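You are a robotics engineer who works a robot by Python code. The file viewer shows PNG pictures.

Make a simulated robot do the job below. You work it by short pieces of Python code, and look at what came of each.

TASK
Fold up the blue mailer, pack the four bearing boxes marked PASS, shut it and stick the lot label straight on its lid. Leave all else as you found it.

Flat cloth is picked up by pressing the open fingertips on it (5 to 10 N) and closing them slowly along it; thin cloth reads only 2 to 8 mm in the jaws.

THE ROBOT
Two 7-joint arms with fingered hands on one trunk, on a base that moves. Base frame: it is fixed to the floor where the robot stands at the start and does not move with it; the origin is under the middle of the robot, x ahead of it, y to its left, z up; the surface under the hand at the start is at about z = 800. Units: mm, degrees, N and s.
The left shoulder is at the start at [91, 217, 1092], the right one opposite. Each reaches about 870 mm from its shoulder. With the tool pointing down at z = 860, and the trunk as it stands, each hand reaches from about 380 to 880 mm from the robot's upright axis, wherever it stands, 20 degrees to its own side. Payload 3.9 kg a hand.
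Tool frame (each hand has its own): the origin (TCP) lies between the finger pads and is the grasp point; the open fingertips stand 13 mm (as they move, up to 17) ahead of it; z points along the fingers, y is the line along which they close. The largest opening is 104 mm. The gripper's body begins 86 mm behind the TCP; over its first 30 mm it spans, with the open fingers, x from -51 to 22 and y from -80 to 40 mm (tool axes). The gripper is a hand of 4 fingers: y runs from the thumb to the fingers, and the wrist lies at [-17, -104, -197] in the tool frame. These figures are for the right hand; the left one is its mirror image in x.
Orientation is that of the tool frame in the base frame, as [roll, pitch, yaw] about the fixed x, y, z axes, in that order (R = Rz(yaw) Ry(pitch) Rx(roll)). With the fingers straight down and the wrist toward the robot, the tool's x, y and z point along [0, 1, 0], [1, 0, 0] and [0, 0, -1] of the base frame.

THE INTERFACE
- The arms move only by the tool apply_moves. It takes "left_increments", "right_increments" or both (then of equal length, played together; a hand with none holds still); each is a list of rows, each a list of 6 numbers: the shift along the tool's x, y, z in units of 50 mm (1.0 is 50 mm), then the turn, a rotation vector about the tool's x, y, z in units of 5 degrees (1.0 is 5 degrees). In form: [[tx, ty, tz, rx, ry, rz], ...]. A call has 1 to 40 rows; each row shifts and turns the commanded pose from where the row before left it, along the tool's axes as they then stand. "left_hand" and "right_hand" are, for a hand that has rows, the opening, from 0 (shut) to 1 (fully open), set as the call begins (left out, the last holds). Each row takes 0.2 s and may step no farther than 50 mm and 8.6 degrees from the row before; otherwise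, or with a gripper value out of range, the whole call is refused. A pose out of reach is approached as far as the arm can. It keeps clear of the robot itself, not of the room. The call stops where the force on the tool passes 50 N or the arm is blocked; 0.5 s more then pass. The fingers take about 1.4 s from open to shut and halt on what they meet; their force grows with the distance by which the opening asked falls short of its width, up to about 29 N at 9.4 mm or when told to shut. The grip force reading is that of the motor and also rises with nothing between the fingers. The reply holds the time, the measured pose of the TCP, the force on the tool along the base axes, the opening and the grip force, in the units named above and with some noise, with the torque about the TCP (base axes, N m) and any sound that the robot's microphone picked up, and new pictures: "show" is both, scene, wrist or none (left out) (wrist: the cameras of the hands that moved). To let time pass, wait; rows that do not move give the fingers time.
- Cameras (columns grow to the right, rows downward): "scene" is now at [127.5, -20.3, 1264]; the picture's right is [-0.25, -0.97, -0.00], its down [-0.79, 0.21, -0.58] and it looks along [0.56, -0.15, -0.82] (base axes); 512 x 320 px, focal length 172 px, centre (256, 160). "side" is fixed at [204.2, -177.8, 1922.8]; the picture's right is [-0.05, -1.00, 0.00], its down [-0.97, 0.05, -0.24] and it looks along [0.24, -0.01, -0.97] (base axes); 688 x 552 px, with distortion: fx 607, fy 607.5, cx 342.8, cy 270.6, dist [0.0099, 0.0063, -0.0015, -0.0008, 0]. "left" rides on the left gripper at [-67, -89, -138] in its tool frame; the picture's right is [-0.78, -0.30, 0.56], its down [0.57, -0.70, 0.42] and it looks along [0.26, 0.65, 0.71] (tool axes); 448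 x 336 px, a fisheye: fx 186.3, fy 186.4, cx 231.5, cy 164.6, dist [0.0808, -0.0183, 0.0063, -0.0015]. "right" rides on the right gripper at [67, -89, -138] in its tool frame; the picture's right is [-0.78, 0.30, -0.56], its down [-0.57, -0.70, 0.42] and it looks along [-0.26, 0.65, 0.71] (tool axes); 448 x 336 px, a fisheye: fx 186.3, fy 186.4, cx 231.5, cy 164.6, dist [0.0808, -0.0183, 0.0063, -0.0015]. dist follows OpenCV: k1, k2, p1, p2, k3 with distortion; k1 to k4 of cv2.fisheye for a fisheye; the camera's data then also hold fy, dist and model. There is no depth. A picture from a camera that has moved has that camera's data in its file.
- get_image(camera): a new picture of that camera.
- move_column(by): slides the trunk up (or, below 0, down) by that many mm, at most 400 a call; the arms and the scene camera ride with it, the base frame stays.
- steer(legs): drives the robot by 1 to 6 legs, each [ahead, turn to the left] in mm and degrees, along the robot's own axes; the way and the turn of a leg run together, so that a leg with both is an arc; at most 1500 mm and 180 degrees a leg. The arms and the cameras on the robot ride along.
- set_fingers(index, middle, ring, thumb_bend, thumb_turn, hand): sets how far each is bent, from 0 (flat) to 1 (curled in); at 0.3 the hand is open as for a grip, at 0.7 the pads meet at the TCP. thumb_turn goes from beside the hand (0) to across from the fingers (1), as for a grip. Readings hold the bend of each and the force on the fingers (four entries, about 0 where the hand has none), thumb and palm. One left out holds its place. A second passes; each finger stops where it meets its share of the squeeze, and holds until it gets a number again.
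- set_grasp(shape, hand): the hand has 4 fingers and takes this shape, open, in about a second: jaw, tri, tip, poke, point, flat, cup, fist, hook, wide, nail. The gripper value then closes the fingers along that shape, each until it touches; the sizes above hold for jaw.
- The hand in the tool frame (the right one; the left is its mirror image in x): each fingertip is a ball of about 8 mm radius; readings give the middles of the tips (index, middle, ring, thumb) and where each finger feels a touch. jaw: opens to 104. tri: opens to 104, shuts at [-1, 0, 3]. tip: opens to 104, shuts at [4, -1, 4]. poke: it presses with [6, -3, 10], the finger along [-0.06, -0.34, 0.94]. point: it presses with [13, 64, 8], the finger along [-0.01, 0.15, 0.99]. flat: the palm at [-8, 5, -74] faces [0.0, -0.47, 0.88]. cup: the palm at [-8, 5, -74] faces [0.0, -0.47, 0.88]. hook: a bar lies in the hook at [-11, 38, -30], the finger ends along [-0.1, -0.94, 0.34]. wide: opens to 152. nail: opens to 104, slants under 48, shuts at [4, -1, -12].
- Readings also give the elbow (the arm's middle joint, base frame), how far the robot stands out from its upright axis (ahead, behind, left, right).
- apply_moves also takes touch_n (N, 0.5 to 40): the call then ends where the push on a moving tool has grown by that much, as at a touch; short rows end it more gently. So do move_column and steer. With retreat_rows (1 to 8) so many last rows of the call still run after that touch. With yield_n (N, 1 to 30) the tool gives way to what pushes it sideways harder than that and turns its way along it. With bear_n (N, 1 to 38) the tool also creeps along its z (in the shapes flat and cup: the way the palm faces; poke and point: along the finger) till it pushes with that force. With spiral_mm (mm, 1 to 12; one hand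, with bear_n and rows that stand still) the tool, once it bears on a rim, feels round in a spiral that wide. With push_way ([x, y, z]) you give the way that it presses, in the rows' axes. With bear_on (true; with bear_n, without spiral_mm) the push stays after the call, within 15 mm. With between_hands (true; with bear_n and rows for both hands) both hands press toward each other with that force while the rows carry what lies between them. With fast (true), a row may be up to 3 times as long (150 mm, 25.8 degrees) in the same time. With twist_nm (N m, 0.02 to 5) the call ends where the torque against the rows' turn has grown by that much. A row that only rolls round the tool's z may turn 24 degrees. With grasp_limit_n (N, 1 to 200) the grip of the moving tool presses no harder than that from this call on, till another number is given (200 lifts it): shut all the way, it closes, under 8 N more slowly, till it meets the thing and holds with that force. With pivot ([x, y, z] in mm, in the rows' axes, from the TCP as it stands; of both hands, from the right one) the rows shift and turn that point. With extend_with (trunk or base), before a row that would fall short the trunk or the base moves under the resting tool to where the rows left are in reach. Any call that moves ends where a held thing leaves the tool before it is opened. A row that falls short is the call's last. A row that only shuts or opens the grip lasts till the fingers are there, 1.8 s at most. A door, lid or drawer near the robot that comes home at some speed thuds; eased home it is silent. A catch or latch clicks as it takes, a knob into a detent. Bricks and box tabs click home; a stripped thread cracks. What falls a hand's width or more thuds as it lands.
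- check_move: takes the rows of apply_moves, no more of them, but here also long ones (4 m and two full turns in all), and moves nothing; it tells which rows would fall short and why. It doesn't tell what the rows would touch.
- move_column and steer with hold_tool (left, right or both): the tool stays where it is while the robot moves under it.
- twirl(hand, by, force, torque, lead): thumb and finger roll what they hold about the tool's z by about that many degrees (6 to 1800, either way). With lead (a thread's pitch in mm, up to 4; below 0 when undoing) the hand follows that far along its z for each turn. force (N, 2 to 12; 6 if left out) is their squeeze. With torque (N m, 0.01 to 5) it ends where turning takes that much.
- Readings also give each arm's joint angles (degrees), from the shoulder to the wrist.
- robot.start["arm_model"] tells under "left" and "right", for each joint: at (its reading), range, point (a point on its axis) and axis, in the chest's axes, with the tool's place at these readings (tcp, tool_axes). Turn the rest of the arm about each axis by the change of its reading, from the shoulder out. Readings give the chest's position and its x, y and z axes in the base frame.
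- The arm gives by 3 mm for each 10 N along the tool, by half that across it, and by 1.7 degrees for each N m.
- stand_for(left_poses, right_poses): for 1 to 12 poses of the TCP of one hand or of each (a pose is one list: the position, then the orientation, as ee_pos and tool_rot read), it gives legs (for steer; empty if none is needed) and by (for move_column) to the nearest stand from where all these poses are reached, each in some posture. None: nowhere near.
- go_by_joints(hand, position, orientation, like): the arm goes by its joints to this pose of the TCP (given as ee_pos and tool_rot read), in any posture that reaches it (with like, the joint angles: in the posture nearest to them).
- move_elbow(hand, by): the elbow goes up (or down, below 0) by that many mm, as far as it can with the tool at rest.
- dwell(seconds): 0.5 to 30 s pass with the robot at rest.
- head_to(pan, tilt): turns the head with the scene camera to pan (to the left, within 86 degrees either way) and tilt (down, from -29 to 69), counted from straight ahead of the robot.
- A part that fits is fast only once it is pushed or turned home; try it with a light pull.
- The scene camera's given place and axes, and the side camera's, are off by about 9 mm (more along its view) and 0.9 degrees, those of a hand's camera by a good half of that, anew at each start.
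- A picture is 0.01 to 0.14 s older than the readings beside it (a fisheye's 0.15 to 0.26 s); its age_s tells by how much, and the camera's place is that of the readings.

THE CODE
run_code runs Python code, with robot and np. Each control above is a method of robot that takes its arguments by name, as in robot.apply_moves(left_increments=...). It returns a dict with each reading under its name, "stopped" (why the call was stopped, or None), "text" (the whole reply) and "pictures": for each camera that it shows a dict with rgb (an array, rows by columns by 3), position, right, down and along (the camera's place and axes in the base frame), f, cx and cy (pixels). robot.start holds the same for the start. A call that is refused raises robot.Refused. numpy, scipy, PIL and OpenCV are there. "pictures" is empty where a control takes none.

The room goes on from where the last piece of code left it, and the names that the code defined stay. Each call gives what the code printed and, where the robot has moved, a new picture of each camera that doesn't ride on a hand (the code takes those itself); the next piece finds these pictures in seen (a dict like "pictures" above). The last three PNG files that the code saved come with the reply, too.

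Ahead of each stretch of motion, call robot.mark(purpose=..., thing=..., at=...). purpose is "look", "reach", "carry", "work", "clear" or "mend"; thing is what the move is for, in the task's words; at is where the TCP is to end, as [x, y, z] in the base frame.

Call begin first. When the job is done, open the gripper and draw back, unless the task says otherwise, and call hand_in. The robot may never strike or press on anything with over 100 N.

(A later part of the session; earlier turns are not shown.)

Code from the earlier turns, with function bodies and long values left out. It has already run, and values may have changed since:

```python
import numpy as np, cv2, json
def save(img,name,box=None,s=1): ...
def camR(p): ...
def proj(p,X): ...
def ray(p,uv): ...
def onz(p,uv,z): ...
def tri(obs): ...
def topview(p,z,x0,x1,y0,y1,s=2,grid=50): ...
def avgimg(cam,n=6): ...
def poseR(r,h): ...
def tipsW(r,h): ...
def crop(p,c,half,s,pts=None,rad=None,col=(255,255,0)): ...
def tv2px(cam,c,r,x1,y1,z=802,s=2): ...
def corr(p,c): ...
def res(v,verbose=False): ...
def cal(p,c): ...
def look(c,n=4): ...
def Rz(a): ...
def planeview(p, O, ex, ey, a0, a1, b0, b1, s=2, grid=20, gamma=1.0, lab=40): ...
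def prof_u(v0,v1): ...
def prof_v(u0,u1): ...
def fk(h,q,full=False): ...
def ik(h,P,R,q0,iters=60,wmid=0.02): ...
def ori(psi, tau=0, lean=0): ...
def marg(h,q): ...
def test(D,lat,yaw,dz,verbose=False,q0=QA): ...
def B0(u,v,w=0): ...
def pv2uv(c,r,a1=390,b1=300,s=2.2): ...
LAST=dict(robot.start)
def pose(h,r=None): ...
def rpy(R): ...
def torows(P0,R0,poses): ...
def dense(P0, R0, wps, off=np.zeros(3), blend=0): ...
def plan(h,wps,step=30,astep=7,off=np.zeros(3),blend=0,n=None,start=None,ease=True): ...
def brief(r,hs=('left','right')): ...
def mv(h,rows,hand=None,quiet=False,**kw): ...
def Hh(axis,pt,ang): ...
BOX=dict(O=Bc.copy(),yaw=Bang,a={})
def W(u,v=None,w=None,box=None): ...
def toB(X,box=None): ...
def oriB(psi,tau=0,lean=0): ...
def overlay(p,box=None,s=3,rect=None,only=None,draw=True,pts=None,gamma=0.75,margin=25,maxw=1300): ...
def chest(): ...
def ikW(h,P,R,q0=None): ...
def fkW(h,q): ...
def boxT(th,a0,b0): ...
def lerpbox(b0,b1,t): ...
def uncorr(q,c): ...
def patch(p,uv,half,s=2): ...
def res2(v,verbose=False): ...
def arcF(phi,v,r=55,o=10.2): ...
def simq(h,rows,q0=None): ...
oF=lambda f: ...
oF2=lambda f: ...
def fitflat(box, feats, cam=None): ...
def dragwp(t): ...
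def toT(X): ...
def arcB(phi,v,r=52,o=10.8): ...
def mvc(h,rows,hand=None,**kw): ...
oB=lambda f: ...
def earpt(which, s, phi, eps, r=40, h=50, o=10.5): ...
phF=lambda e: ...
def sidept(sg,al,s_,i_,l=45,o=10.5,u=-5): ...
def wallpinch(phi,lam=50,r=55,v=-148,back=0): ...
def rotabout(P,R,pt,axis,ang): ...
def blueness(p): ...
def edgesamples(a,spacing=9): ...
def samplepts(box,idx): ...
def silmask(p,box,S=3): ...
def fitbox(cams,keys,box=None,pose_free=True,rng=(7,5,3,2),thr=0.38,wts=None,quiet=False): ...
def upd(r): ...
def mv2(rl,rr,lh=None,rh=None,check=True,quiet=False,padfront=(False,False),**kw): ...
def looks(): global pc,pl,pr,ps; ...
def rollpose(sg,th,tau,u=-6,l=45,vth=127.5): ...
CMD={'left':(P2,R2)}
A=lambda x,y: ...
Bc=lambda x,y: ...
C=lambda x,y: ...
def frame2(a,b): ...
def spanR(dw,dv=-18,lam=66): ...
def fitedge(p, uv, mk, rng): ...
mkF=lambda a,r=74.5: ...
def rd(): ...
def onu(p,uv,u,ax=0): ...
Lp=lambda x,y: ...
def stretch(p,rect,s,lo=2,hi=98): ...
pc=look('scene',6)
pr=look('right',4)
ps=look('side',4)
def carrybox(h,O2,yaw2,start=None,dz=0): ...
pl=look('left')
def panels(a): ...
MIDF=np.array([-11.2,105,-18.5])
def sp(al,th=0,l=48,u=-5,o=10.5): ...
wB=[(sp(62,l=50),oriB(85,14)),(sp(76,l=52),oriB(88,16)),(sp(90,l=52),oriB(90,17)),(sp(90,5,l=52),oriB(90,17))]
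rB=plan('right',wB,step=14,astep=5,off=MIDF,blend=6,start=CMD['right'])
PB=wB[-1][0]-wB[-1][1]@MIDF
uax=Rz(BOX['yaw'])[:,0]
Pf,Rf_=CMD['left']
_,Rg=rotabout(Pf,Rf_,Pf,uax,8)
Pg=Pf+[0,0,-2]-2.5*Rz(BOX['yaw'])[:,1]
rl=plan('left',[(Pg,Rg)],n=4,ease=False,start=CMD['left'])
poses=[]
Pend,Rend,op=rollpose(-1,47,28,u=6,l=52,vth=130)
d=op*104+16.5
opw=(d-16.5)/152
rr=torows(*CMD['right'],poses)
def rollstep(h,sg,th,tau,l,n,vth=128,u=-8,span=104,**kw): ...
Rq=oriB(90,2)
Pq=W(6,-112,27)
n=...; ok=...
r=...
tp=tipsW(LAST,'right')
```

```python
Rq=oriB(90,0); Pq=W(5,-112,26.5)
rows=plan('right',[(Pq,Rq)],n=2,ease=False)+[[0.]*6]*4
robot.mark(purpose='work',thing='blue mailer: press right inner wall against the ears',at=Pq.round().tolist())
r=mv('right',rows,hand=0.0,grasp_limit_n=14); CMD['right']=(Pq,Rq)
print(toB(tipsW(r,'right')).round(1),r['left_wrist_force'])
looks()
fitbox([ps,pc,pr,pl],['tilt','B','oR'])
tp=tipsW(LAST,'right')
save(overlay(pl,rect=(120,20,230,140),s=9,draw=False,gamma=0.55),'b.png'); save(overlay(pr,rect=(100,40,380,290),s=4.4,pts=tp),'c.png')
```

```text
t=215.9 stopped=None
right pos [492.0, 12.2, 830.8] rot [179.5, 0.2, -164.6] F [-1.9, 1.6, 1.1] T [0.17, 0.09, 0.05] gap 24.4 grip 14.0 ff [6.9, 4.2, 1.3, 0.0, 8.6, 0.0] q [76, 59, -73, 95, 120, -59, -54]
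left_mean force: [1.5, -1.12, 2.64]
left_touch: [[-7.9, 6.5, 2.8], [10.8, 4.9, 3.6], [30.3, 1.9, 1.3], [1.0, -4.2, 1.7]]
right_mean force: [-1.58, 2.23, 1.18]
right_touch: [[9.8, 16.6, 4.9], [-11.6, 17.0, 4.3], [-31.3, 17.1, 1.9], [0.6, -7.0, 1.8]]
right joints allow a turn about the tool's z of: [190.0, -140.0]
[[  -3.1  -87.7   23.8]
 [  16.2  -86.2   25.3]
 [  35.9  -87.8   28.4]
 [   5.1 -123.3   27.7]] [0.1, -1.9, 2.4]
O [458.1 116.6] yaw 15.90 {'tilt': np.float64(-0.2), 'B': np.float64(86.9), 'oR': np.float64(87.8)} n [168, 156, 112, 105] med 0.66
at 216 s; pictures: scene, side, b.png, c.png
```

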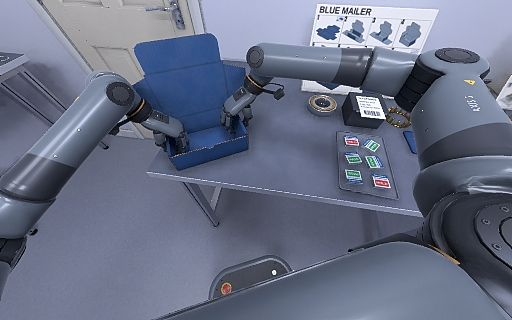

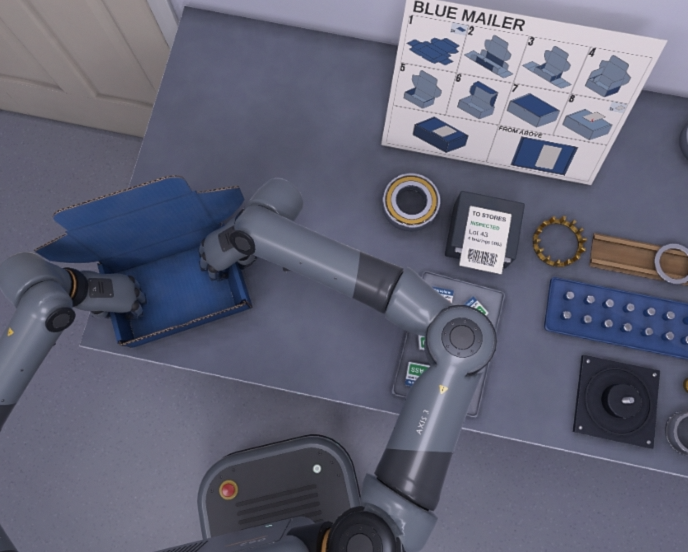

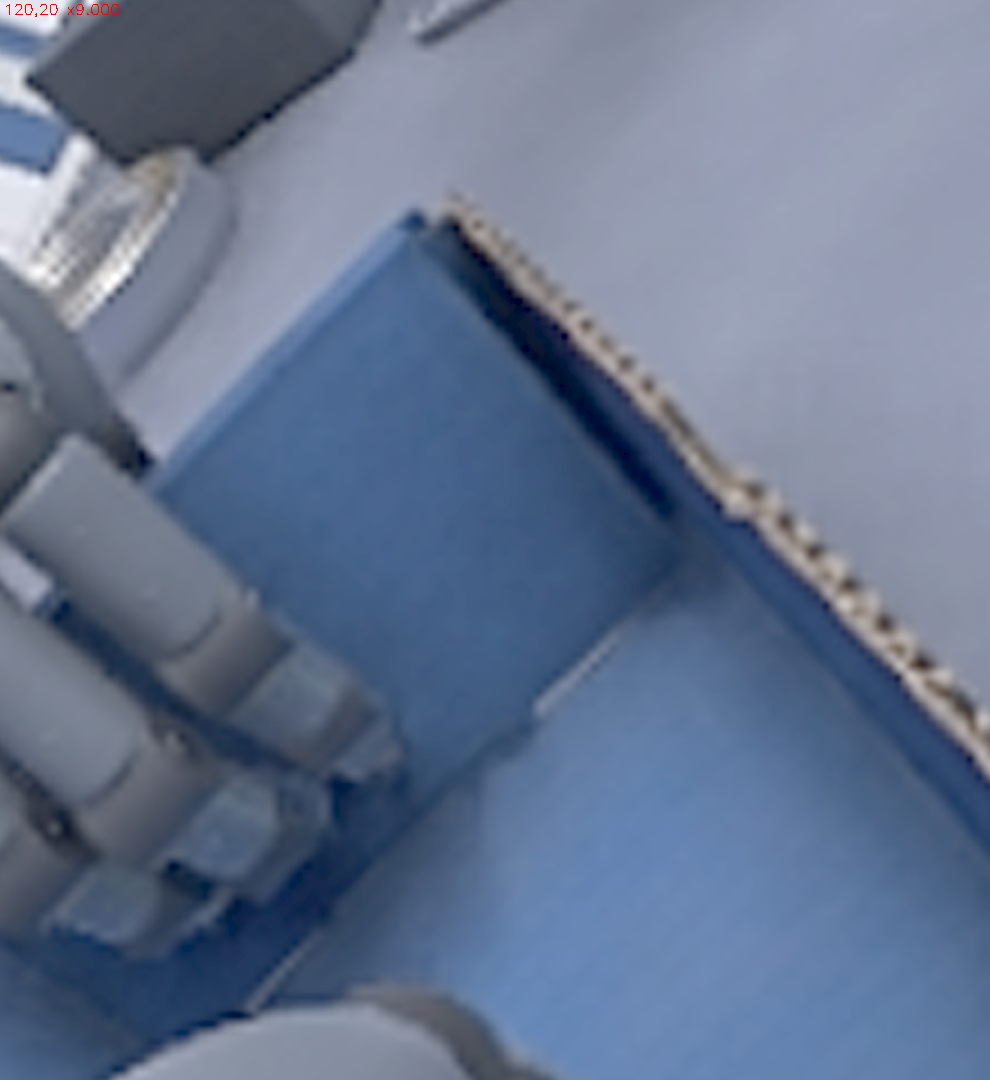

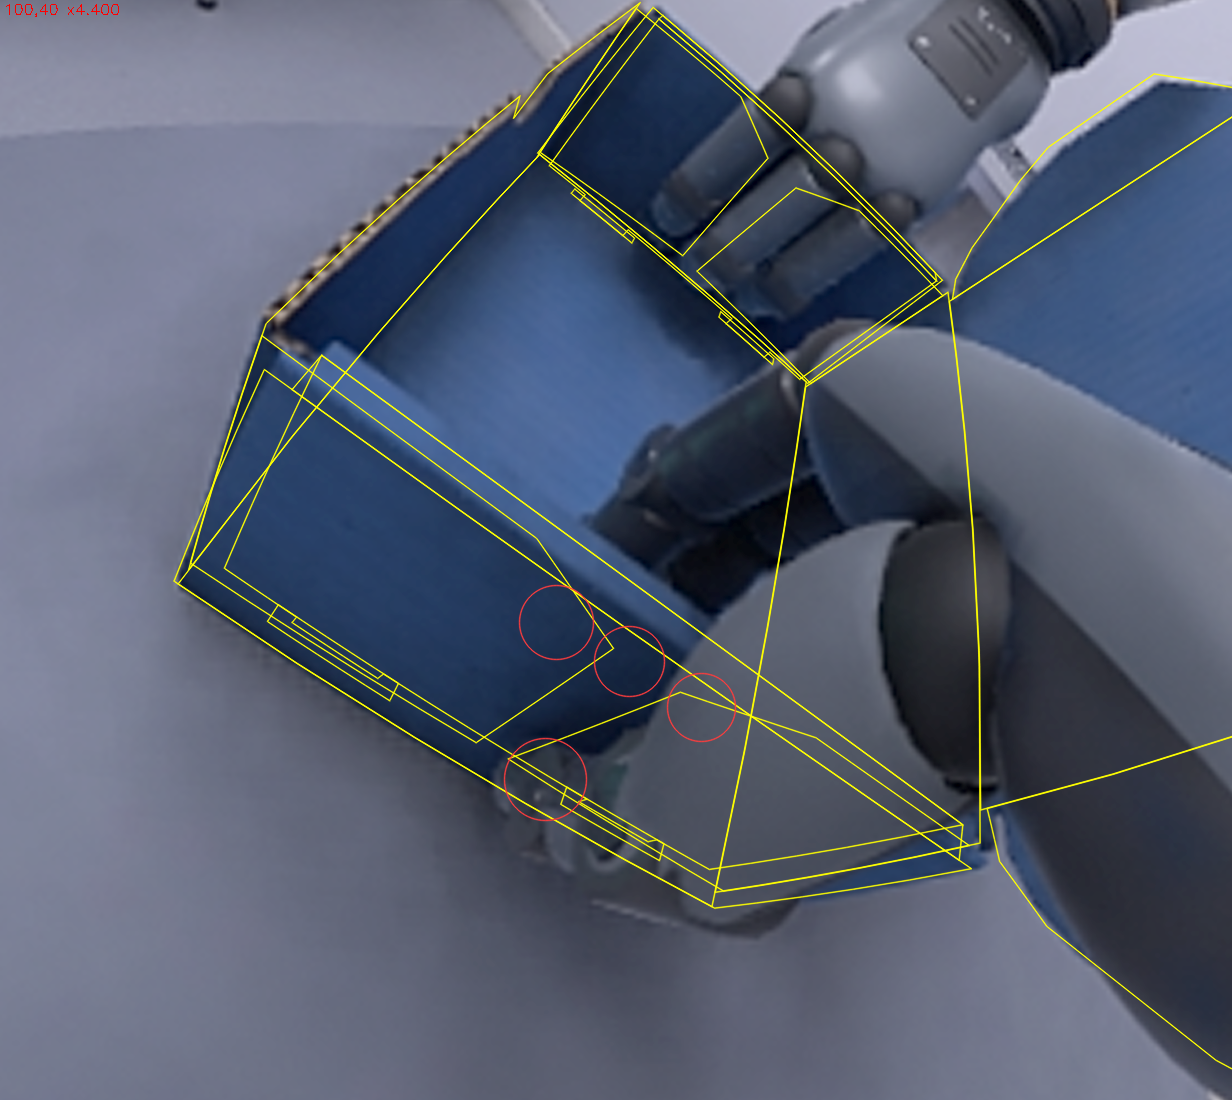

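```python
Pq,Rq=CMD['right']
Rq2=oriB(90,6); Pq2=Pq+[0,0,1.5]
rows=plan('right',[(Pq2,Rq2)],n=3,ease=False,start=(Pq,Rq))+[[0.]*6]*4
robot.mark(purpose='work',thing='blue mailer: press right inner wall against the ears',at=Pq2.round().tolist())
r=mv('right',rows,hand=0.0,grasp_limit_n=200); CMD['right']=(Pq2,Rq2)
print(toB(tipsW(r,'right')).round(1),r['left_wrist_force'])
looks()
fitbox([ps,pc,pr,pl],['tilt','B','oR'])
tp=tipsW(LAST,'right')
save(overlay(pl,rect=(120,20,230,140),s=9,draw=False,gamma=0.55),'b.png'); save(overlay(pr,rect=(100,40,380,290),s=4.4,pts=tp),'c.png')
```

```text
t=217.4 stopped=None
right pos [495.6, 7.3, 831.4] rot [174.3, 0.2, -164.5] F [1.2, -5.1, -0.6] T [-0.04, 0.02, 0.05] gap 13.1 grip 28.5 ff [10.5, 5.2, 2.3, 0.0, 23.1, 0.0] q [72, 60, -70, 93, 124, -59, -59]
left_mean force: [-0.96, 3.55, 3.39]
left_touch: [[-7.9, 7.4, 4.0], [11.2, 5.0, 4.1], [28.7, 1.9, 0.9], [0.0, -3.9, 0.7]]
right_mean force: [1.91, -5.06, -0.48]
right_touch: [[8.5, 9.3, 2.5], [-10.8, 8.8, 1.6], [-30.7, 10.1, -1.2], [-0.4, 0.5, 0.7]]
right joints allow a turn about the tool's z of: [40.0, -130.0]
[[  -1.5 -101.1   27.7]
 [  17.4 -100.6   27.7]
 [  36.9  -99.3   30.6]
 [   5.5 -121.9   28.5]] [-1.5, 3.2, 3.0]
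O [458.7 118.4] yaw 16.49 {'tilt': np.float64(0.2), 'B': np.float64(86.9), 'oR': np.float64(89.3)} n [162, 160, 111, 107] med 0.63
at 217 s; pictures: scene, side, b.png, c.png
```

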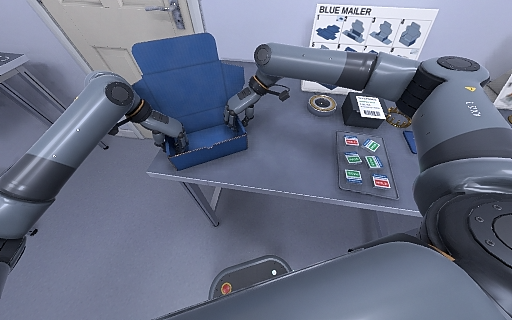

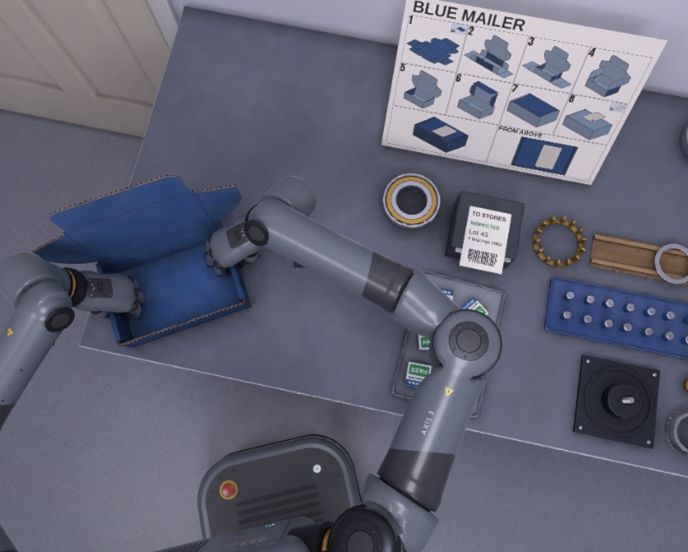

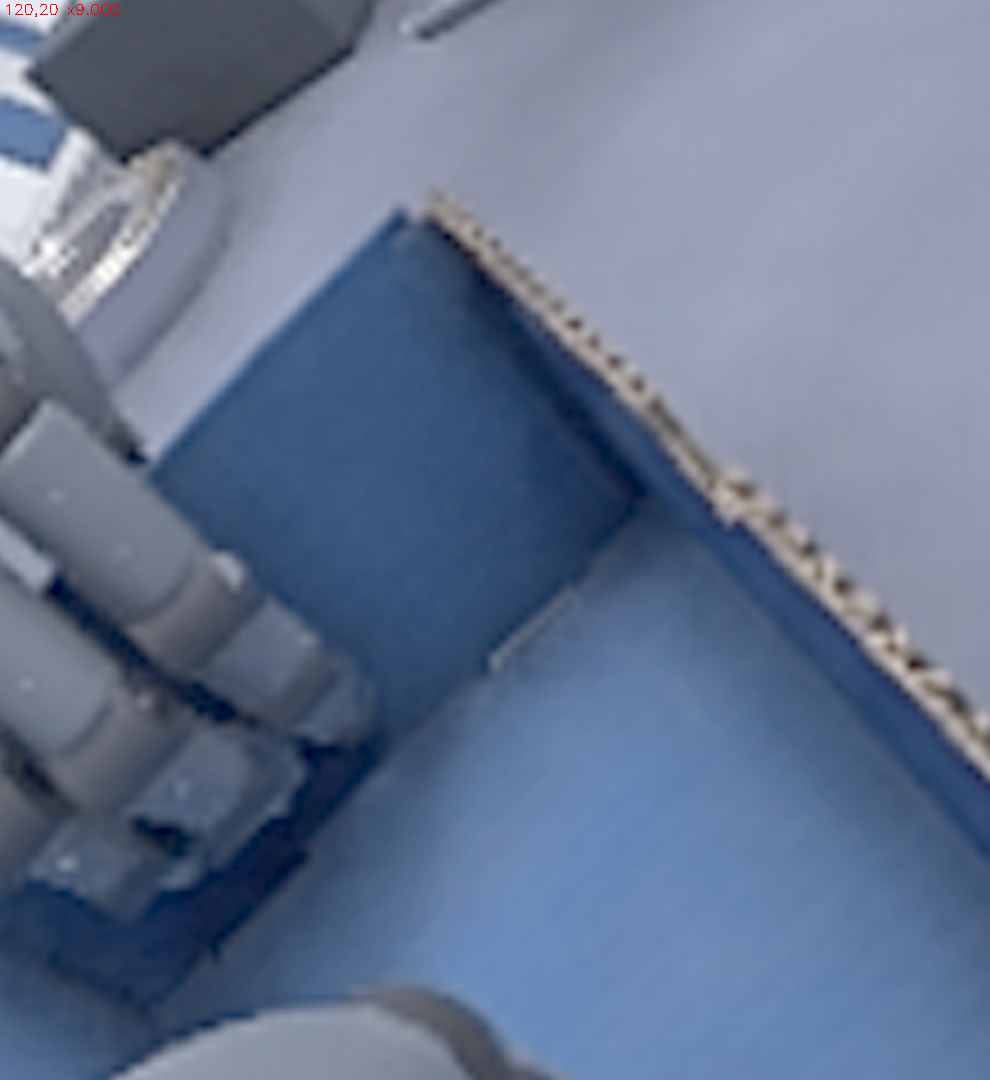

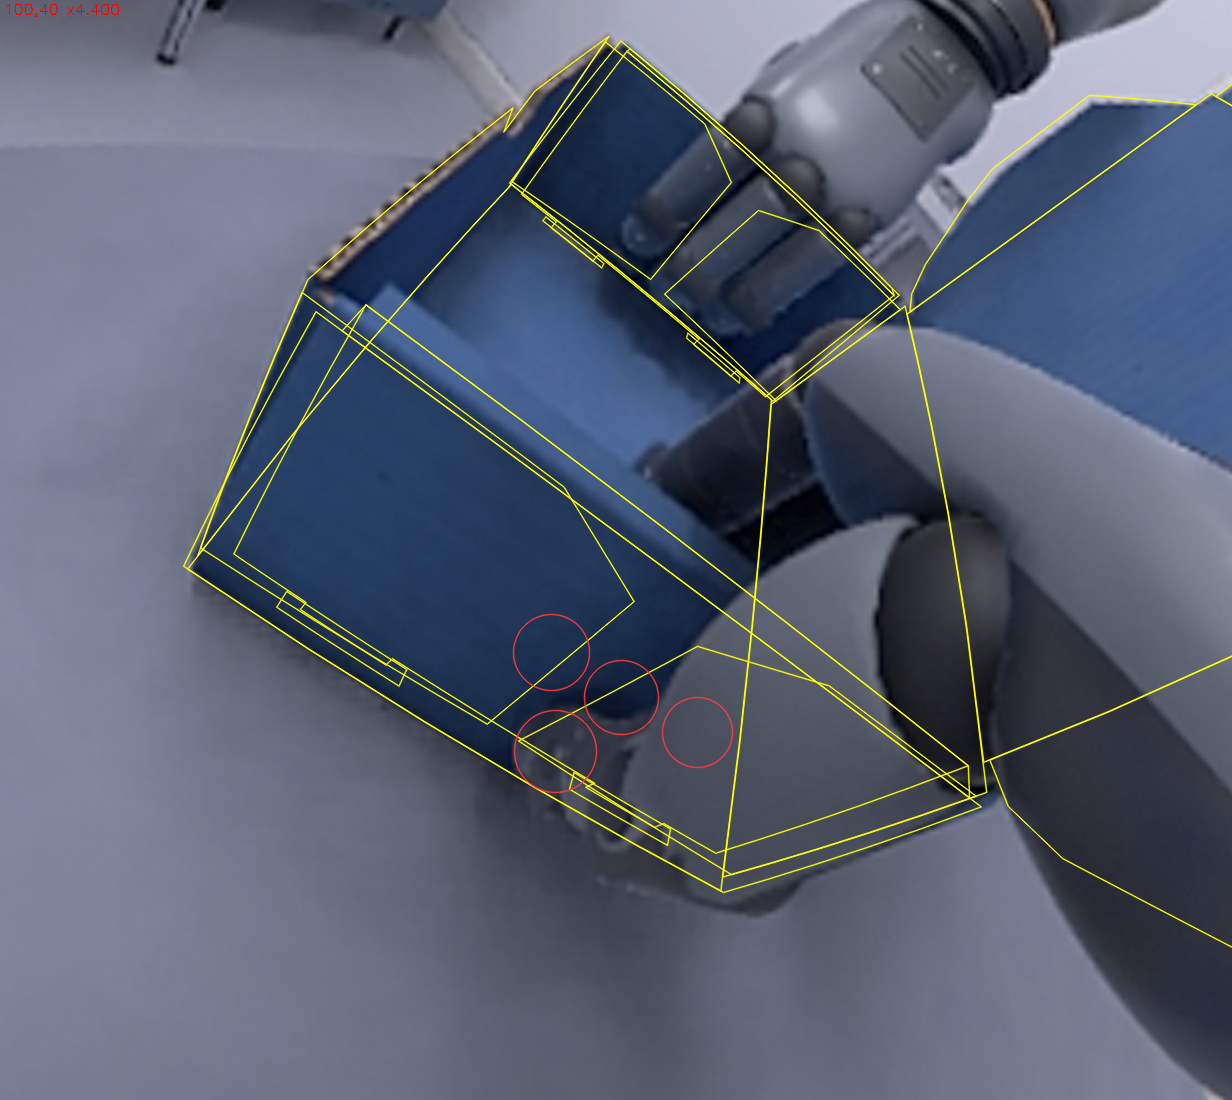

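```python
IDXL=np.array([-16.9,95.0,-23.8])
Pl,Rl=pose('left')
Pu=W(-12,110,108); Ru=oriB(-75,-8)
rl=[[0.]*6]*2+plan('left',[(Pl+[0,0,40],oriB(-94,-5)),(Pl+[0,0,72],oriB(-88,-5)),(Pu,Ru)],step=22,blend=8)
Pq,Rq=CMD['right']; Pq2=Pq-1.0*Rz(BOX['yaw'])[:,1]+[0,0,-1]; Rq2=oriB(90,2)
rr=[[0.]*6]*2+plan('right',[(Pq2,Rq2)],n=3,ease=False,start=(Pq,Rq))
Rp=oriB(0,-43)
wps=[(W(-40,10,135),oriB(-35,-30)),(W(-54,-95,115),Rp),(W(-54,-110,97),Rp)]
r2=plan('left',wps,step=30,astep=8,off=IDXL,start=(Pu,Ru),blend=15)
print(len(rl),len(r2),simq('left',rl+r2)); print(robot.check_move(left_increments=rl+r2)['text'][:200])
Pe=wps[-1][0]-Rp@IDXL
robot.mark(purpose='clear',thing='blue mailer: let go of the left wall',at=Pu.round().tolist())
r=mv2(rl,rr,lh=0.26,rh=0.0,grasp_limit_n=8); CMD['right']=(Pq2,Rq2)
print(toB(tipsW(r,'left')).round(1))
robot.mark(purpose='reach',thing='blue mailer: top of the right wall',at=Pe.round().tolist())
r=upd(robot.set_fingers(index=0.0,middle=0.9,ring=0.9,thumb_bend=0.1,hand='left'))
r2=plan('left',wps,step=30,astep=8,off=IDXL,blend=15)
r=mvc('left',r2); CMD['left']=(Pe,Rp); print(r['left_bend'],r['left_fingertips'],r['right_finger forces'],r['right_finger_gap'])
looks()
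fitbox([ps,pc,pr,pl],['tilt','B','oR'])
tp=tipsW(LAST,'left'); print(toB(tp).round(1),toB(tipsW(LAST,'right')).round(1))
save(overlay(ps,pts=tp),'a.png'); save(overlay(pl,rect=(0,0,448,336),s=2.8,pts=tp),'b.png'); save(overlay(pr,rect=(100,20,340,250),s=5,pts=tp[:1]),'c.png')
```

```text
10 14 ([(37, 0), (37, 0), (36, 0), (35, 0), (34, 0), (32, 0), (31, 0), (29, 0), (27, 0), (26, 0), (25, 0), (22, 0), (20, 0), (18, 0), (17, 0), (17, 0), (18, 0), (21, 0), (24, 0), (28, 0), (30, 0), (29, 0), (30, 0), (30, 0)], array([104.,  40., -79., 104., 114., -85.,  91.]))
every row is in reach
left fingertips at the last pose, as now bent (base frame): [[360.0, -18.0, 937.0], [354.0, 0.0, 937.0], [349.0, 18.0, 940.0], [343.0, -15.0, 951.0]]
t=221.3 stopped=None
left pos [415.3, 218.2, 908.0] rot [-172.1, 0.1, 31.5] F [0.5, -0.4, -0.6] T [-0.03, -0.01, 0.03] gap 27.0 grip 0.1 ff [0.0, 0.0, 0.0, 0.1, 0.0, 0.0] q [43, 52, -24, 116, 82, -90, -11]
right pos [494.4, 10.3, 830.9] rot [178.1, 0.0, -163.8] F [-0.3, -0.1, 0.6] T [0.01, 0.0, 0.03] gap 12.0 grip 8.3 ff [1.6, 2.4, 0.3, 0.1, 4.1, 0.0] q [74, 59, -72, 94, 121, -60, -56]
right_touch: [[8.7, 8.8, 4.0], [-11.6, 8.1, 2.3], None, [0.2, -0.9, 2.0]]
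left joints allow a turn about the tool's z of: [160.0, -170.0]
right joints allow a turn about the tool's z of: [190.0, -140.0]
[[-16.6  86.3  98.8]
 [  2.6  90.9  98.6]
 [ 22.1  95.1 102.4]
 [-18.5 129.9 105.6]]
t=226.0 stopped=None
left pos [351.6, -10.6, 945.7] rot [-136.9, -0.5, 106.4] F [-0.3, -0.1, -0.4] T [0.0, -0.01, 0.01] gap 148.1 grip 0.0 ff [0.1, 0.0, 0.0, 0.0, 0.0, 0.1] q [89, 35, -64, 104, 103, -98, 94]
right_touch: [[8.0, 8.6, 3.7], [-10.9, 7.2, 2.8], None, [0.4, -1.0, 2.3]]
left joints allow a turn about the tool's z of: [160.0, -20.0]
[0.09, 0.86, 0.86, 0.06, 1.0] [[-15.7, 86.7, -16.9], [10.5, -16.3, -28.7], [27.4, -18.2, -30.8], [6.8, -73.1, -6.4]] [1.4, 2.5, 0.2, 0.1, 4.2, 0.1] 12.1
O [458.7 120. ] yaw 14.36 {'tilt': np.float64(-0.1), 'B': np.float64(86.7), 'oR': np.float64(88.2)} n [113, 124, 96, 74] med 0.58
[[ -60.8 -112.6   96.4]
 [-128.8  -89.5  175.6]
 [-129.4  -72.6  178.6]
 [-185.4  -95.4  198.1]] [[  -0.7 -100.4   25.1]
 [  17.5 -100.2   26.6]
 [  37.1  -99.3   29. ]
 [   7.6 -122.7   26.3]]
at 226 s; pictures: scene, side, a.png, b.png, c.png
```

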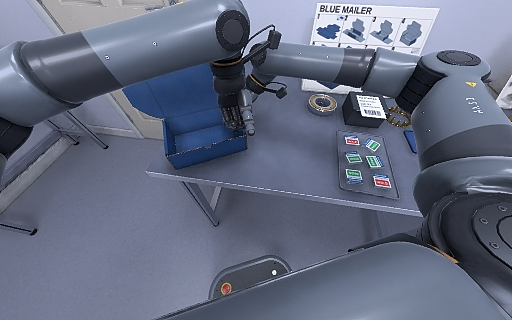

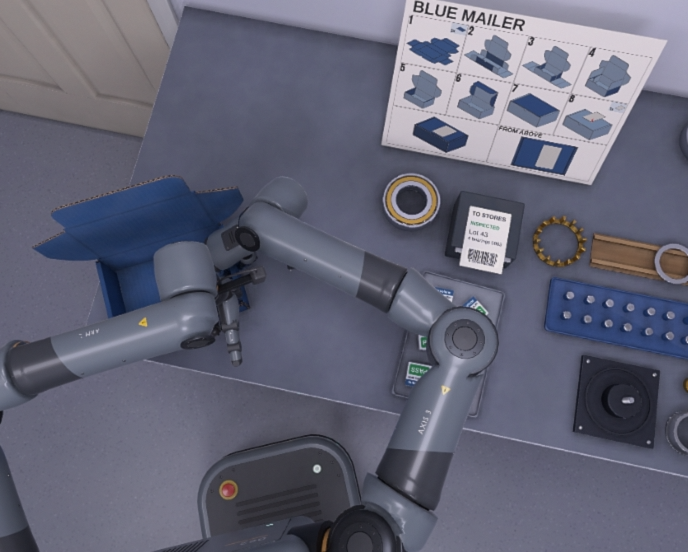

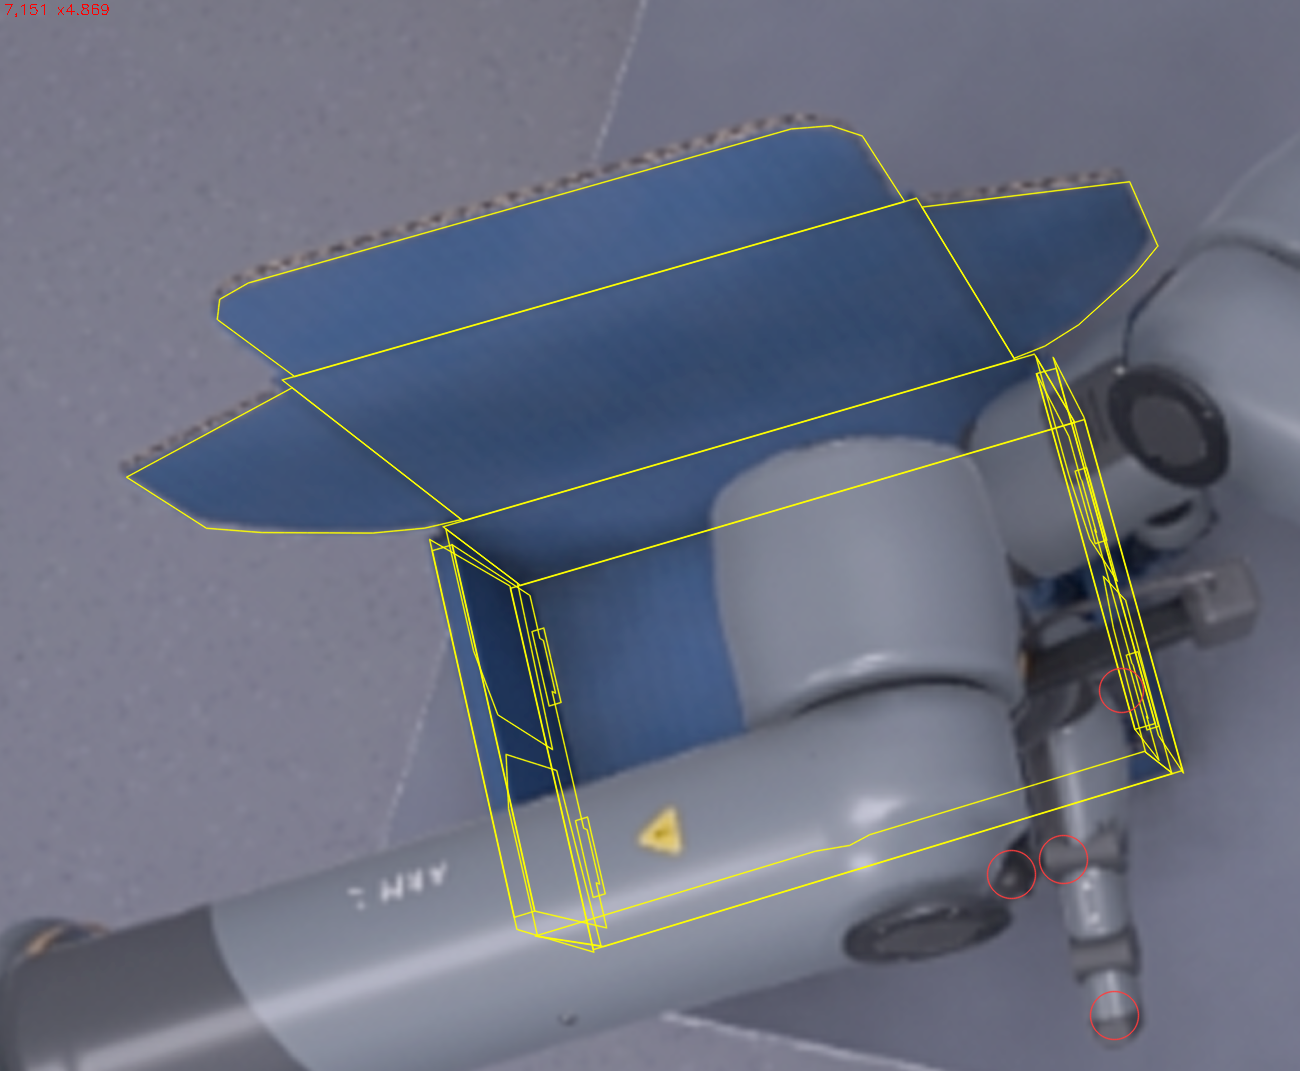

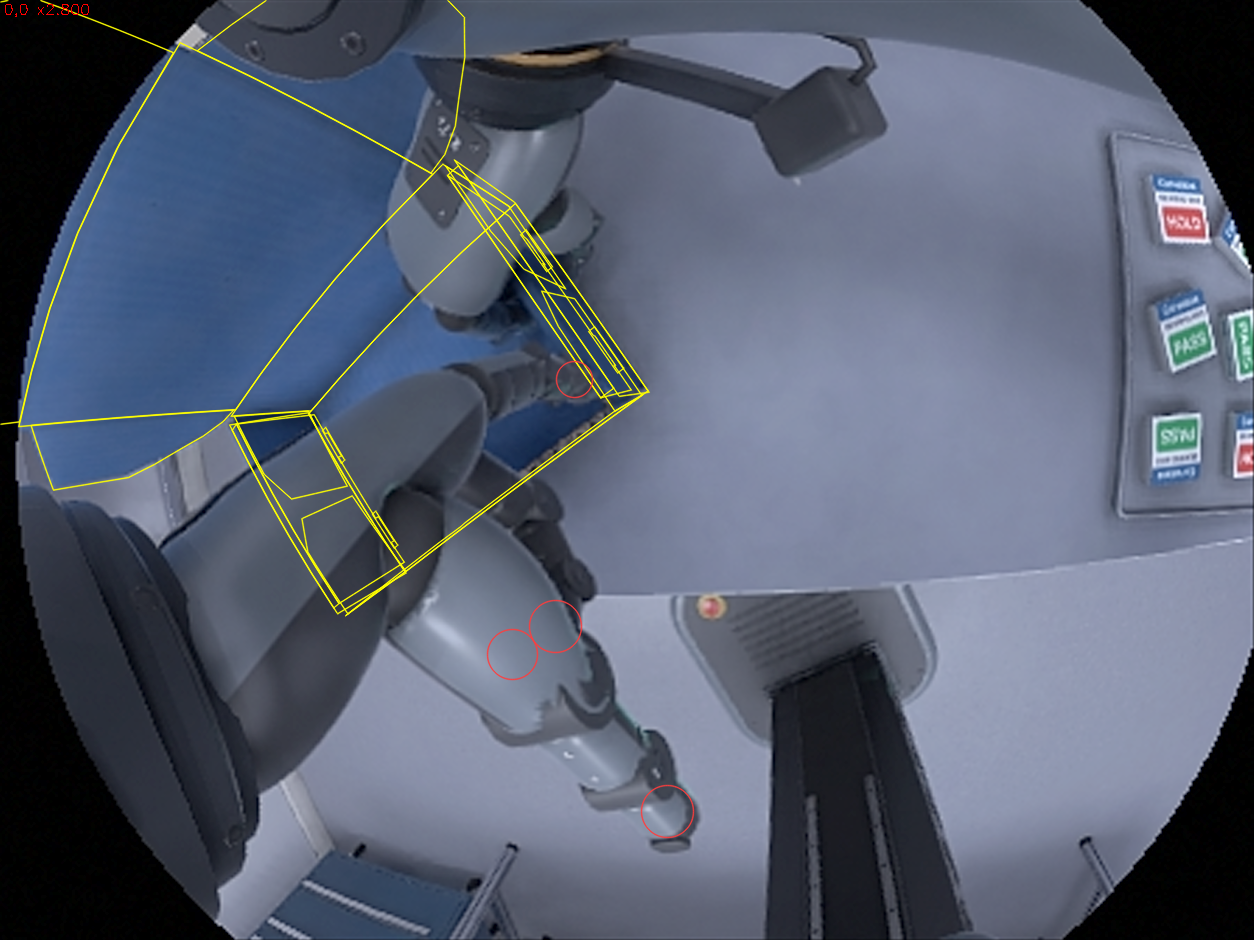

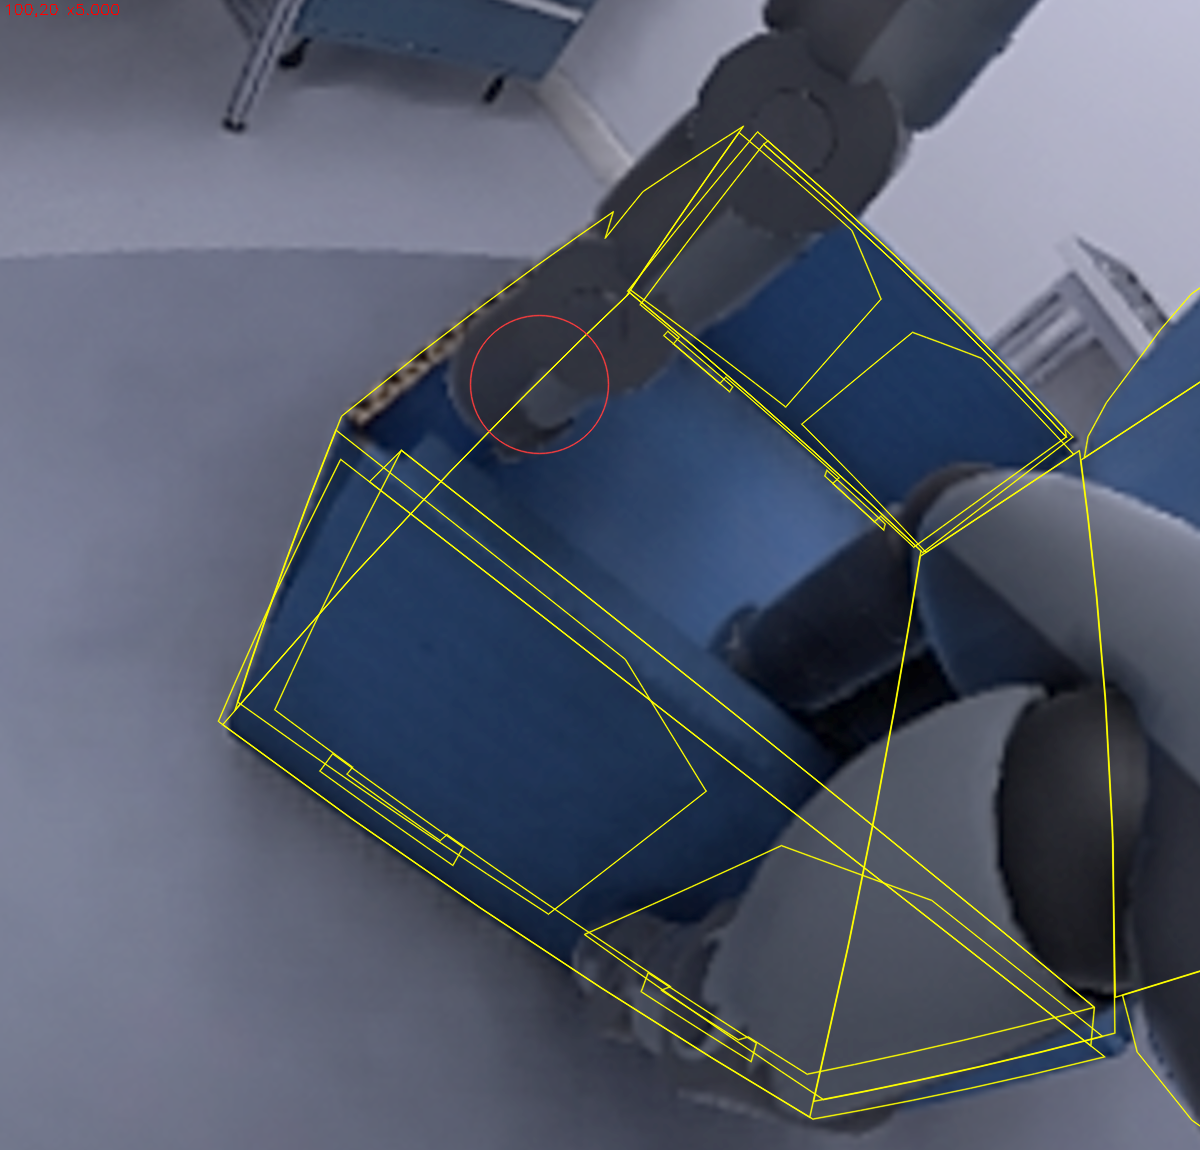

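```python
TIP=np.array(LAST['left_fingertips'][0]); Rp=oriB(0,-37)
r1=plan('left',[(W(-54,-110,89),Rp)],n=2,ease=False,off=TIP)
P1=W(-54,-110,89)-Rp@TIP
r2=plan('left',[(P1+[0,0,-25],Rp)],step=4.2,ease=False,start=(P1,Rp))
robot.mark(purpose='work',thing='blue mailer: press right wall top until the tabs click',at=(P1+[0,0,-10]).round().tolist())
r=mv('left',r1,quiet=True); print(toB(tipsW(r,'left')[0]).round(1))
r=mv('left',r2,touch_n=26); print(r['right_wrist_force'],r['right_finger forces'],r['right_finger_gap'],r['left_fingertips'][0])
CMD['left']=(P1+[0,0,-25],Rp) if r['stopped'] is None else pose('left')
tp=tipsW(LAST,'left'); print(toB(tp)[0].round(1))
pr=look('right')
save(overlay(pr,rect=(100,20,340,250),s=5,draw=False,gamma=0.6),'c.png')
```

```text
[ -46.7 -111.4   92.4]
t=228.6 stopped=None
left pos [352.4, -5.0, 916.1] rot [-146.7, 1.1, 104.4] F [-8.4, -0.5, 20.4] T [0.18, -1.77, 0.1] gap 155.6 grip 10.8 ff [21.1, 0.0, 0.0, 0.0, 0.1, 0.0] q [87, 38, -68, 113, 92, -93, 96]
left_touch: [[-14.8, 101.7, -20.9], None, None, None]
right_touch: [[7.8, 7.4, 2.7], [-11.9, 8.7, 3.2], None, [-1.0, -2.4, 1.9]]
left joints allow a turn about the tool's z of: [160.0, -20.0]
heard: click, click
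[3.0, -0.9, -2.5] [1.3, 1.9, 0.0, 0.0, 3.9, 0.0] 11.0 [-15.7, 94.5, -23.1]
[ -42.3 -111.    81.5]
at 229 s; pictures: scene, side, c.png
```

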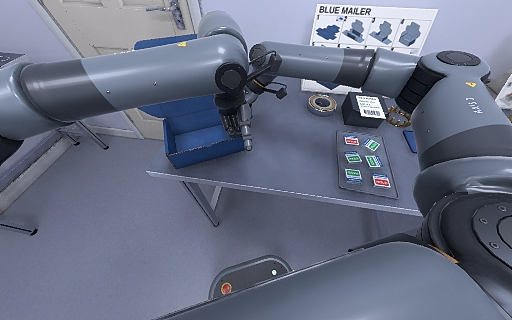

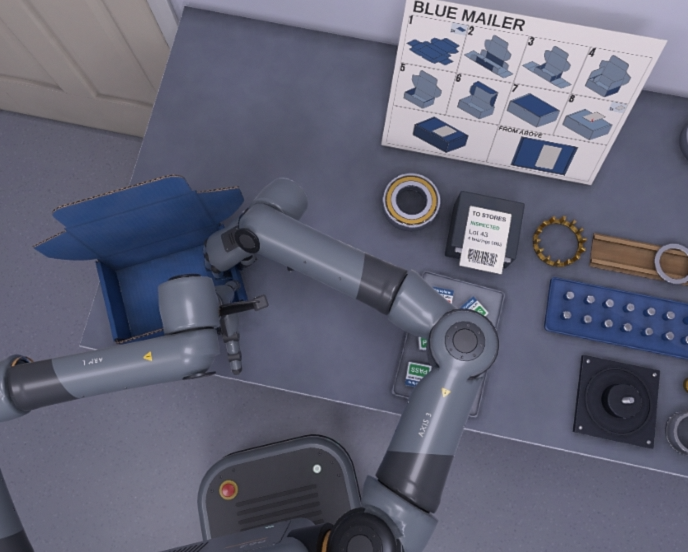

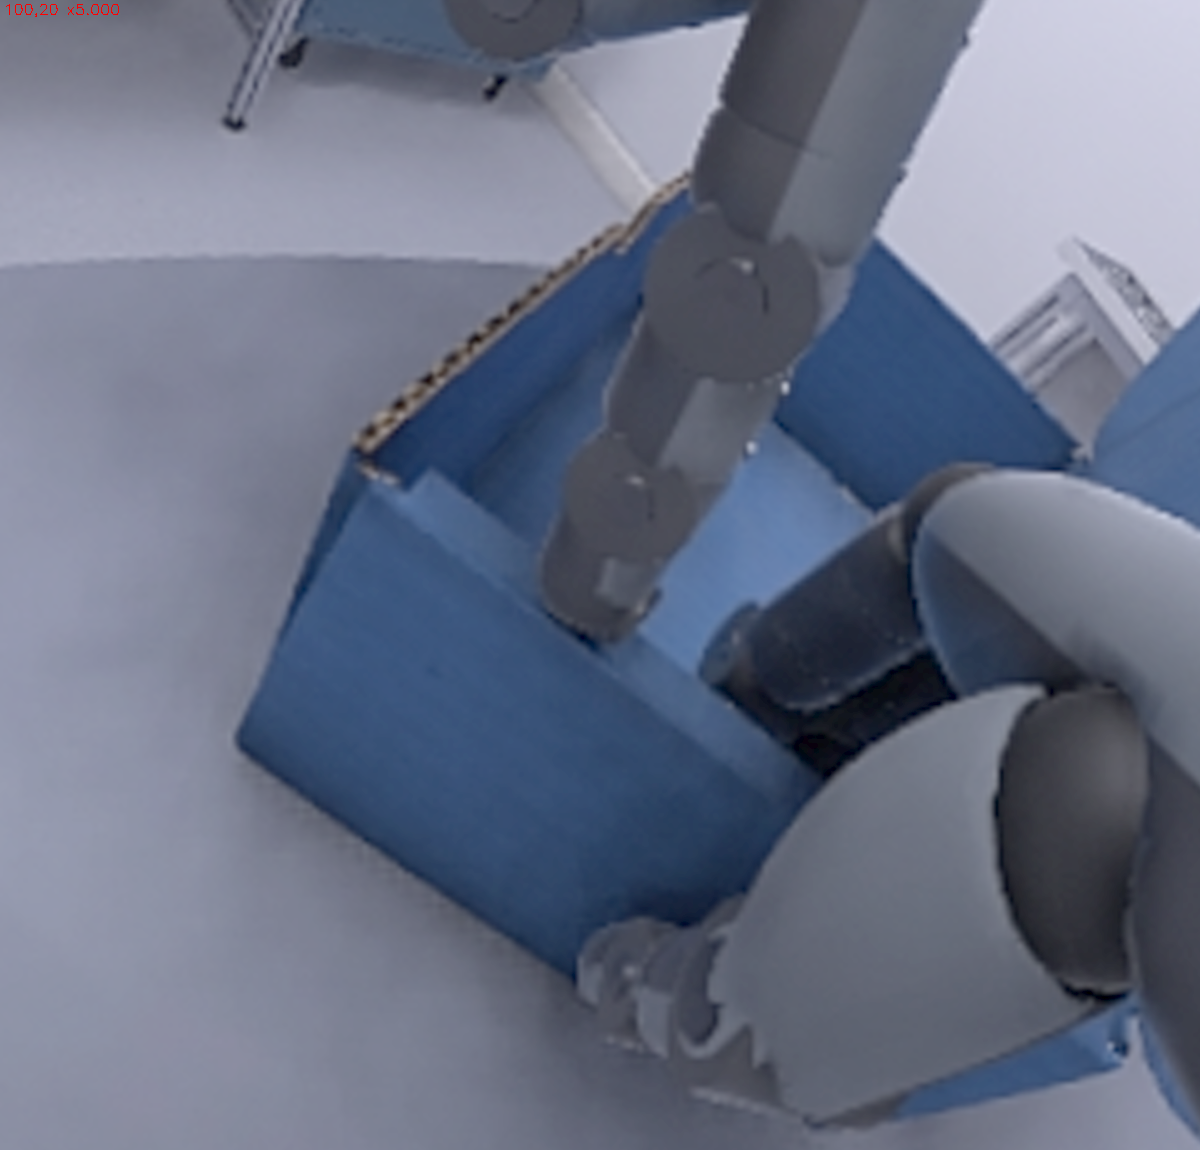

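```python
looks()
save(topview(ps,817.5,190,490,-510,-250,s=3.6),'a.png'); save(topview(pc,817.5,190,490,-510,-250,s=3.6),'b.png'); save(topview(pl,817.5,190,490,-510,-250,s=3.6),'c.png')
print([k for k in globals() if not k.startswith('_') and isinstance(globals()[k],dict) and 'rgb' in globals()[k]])
print(robot.start['pictures'].keys())
```

```text
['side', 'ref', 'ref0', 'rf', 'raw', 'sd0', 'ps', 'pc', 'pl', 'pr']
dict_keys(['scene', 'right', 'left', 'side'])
at 229 s; pictures: a.png, b.png, c.png
```

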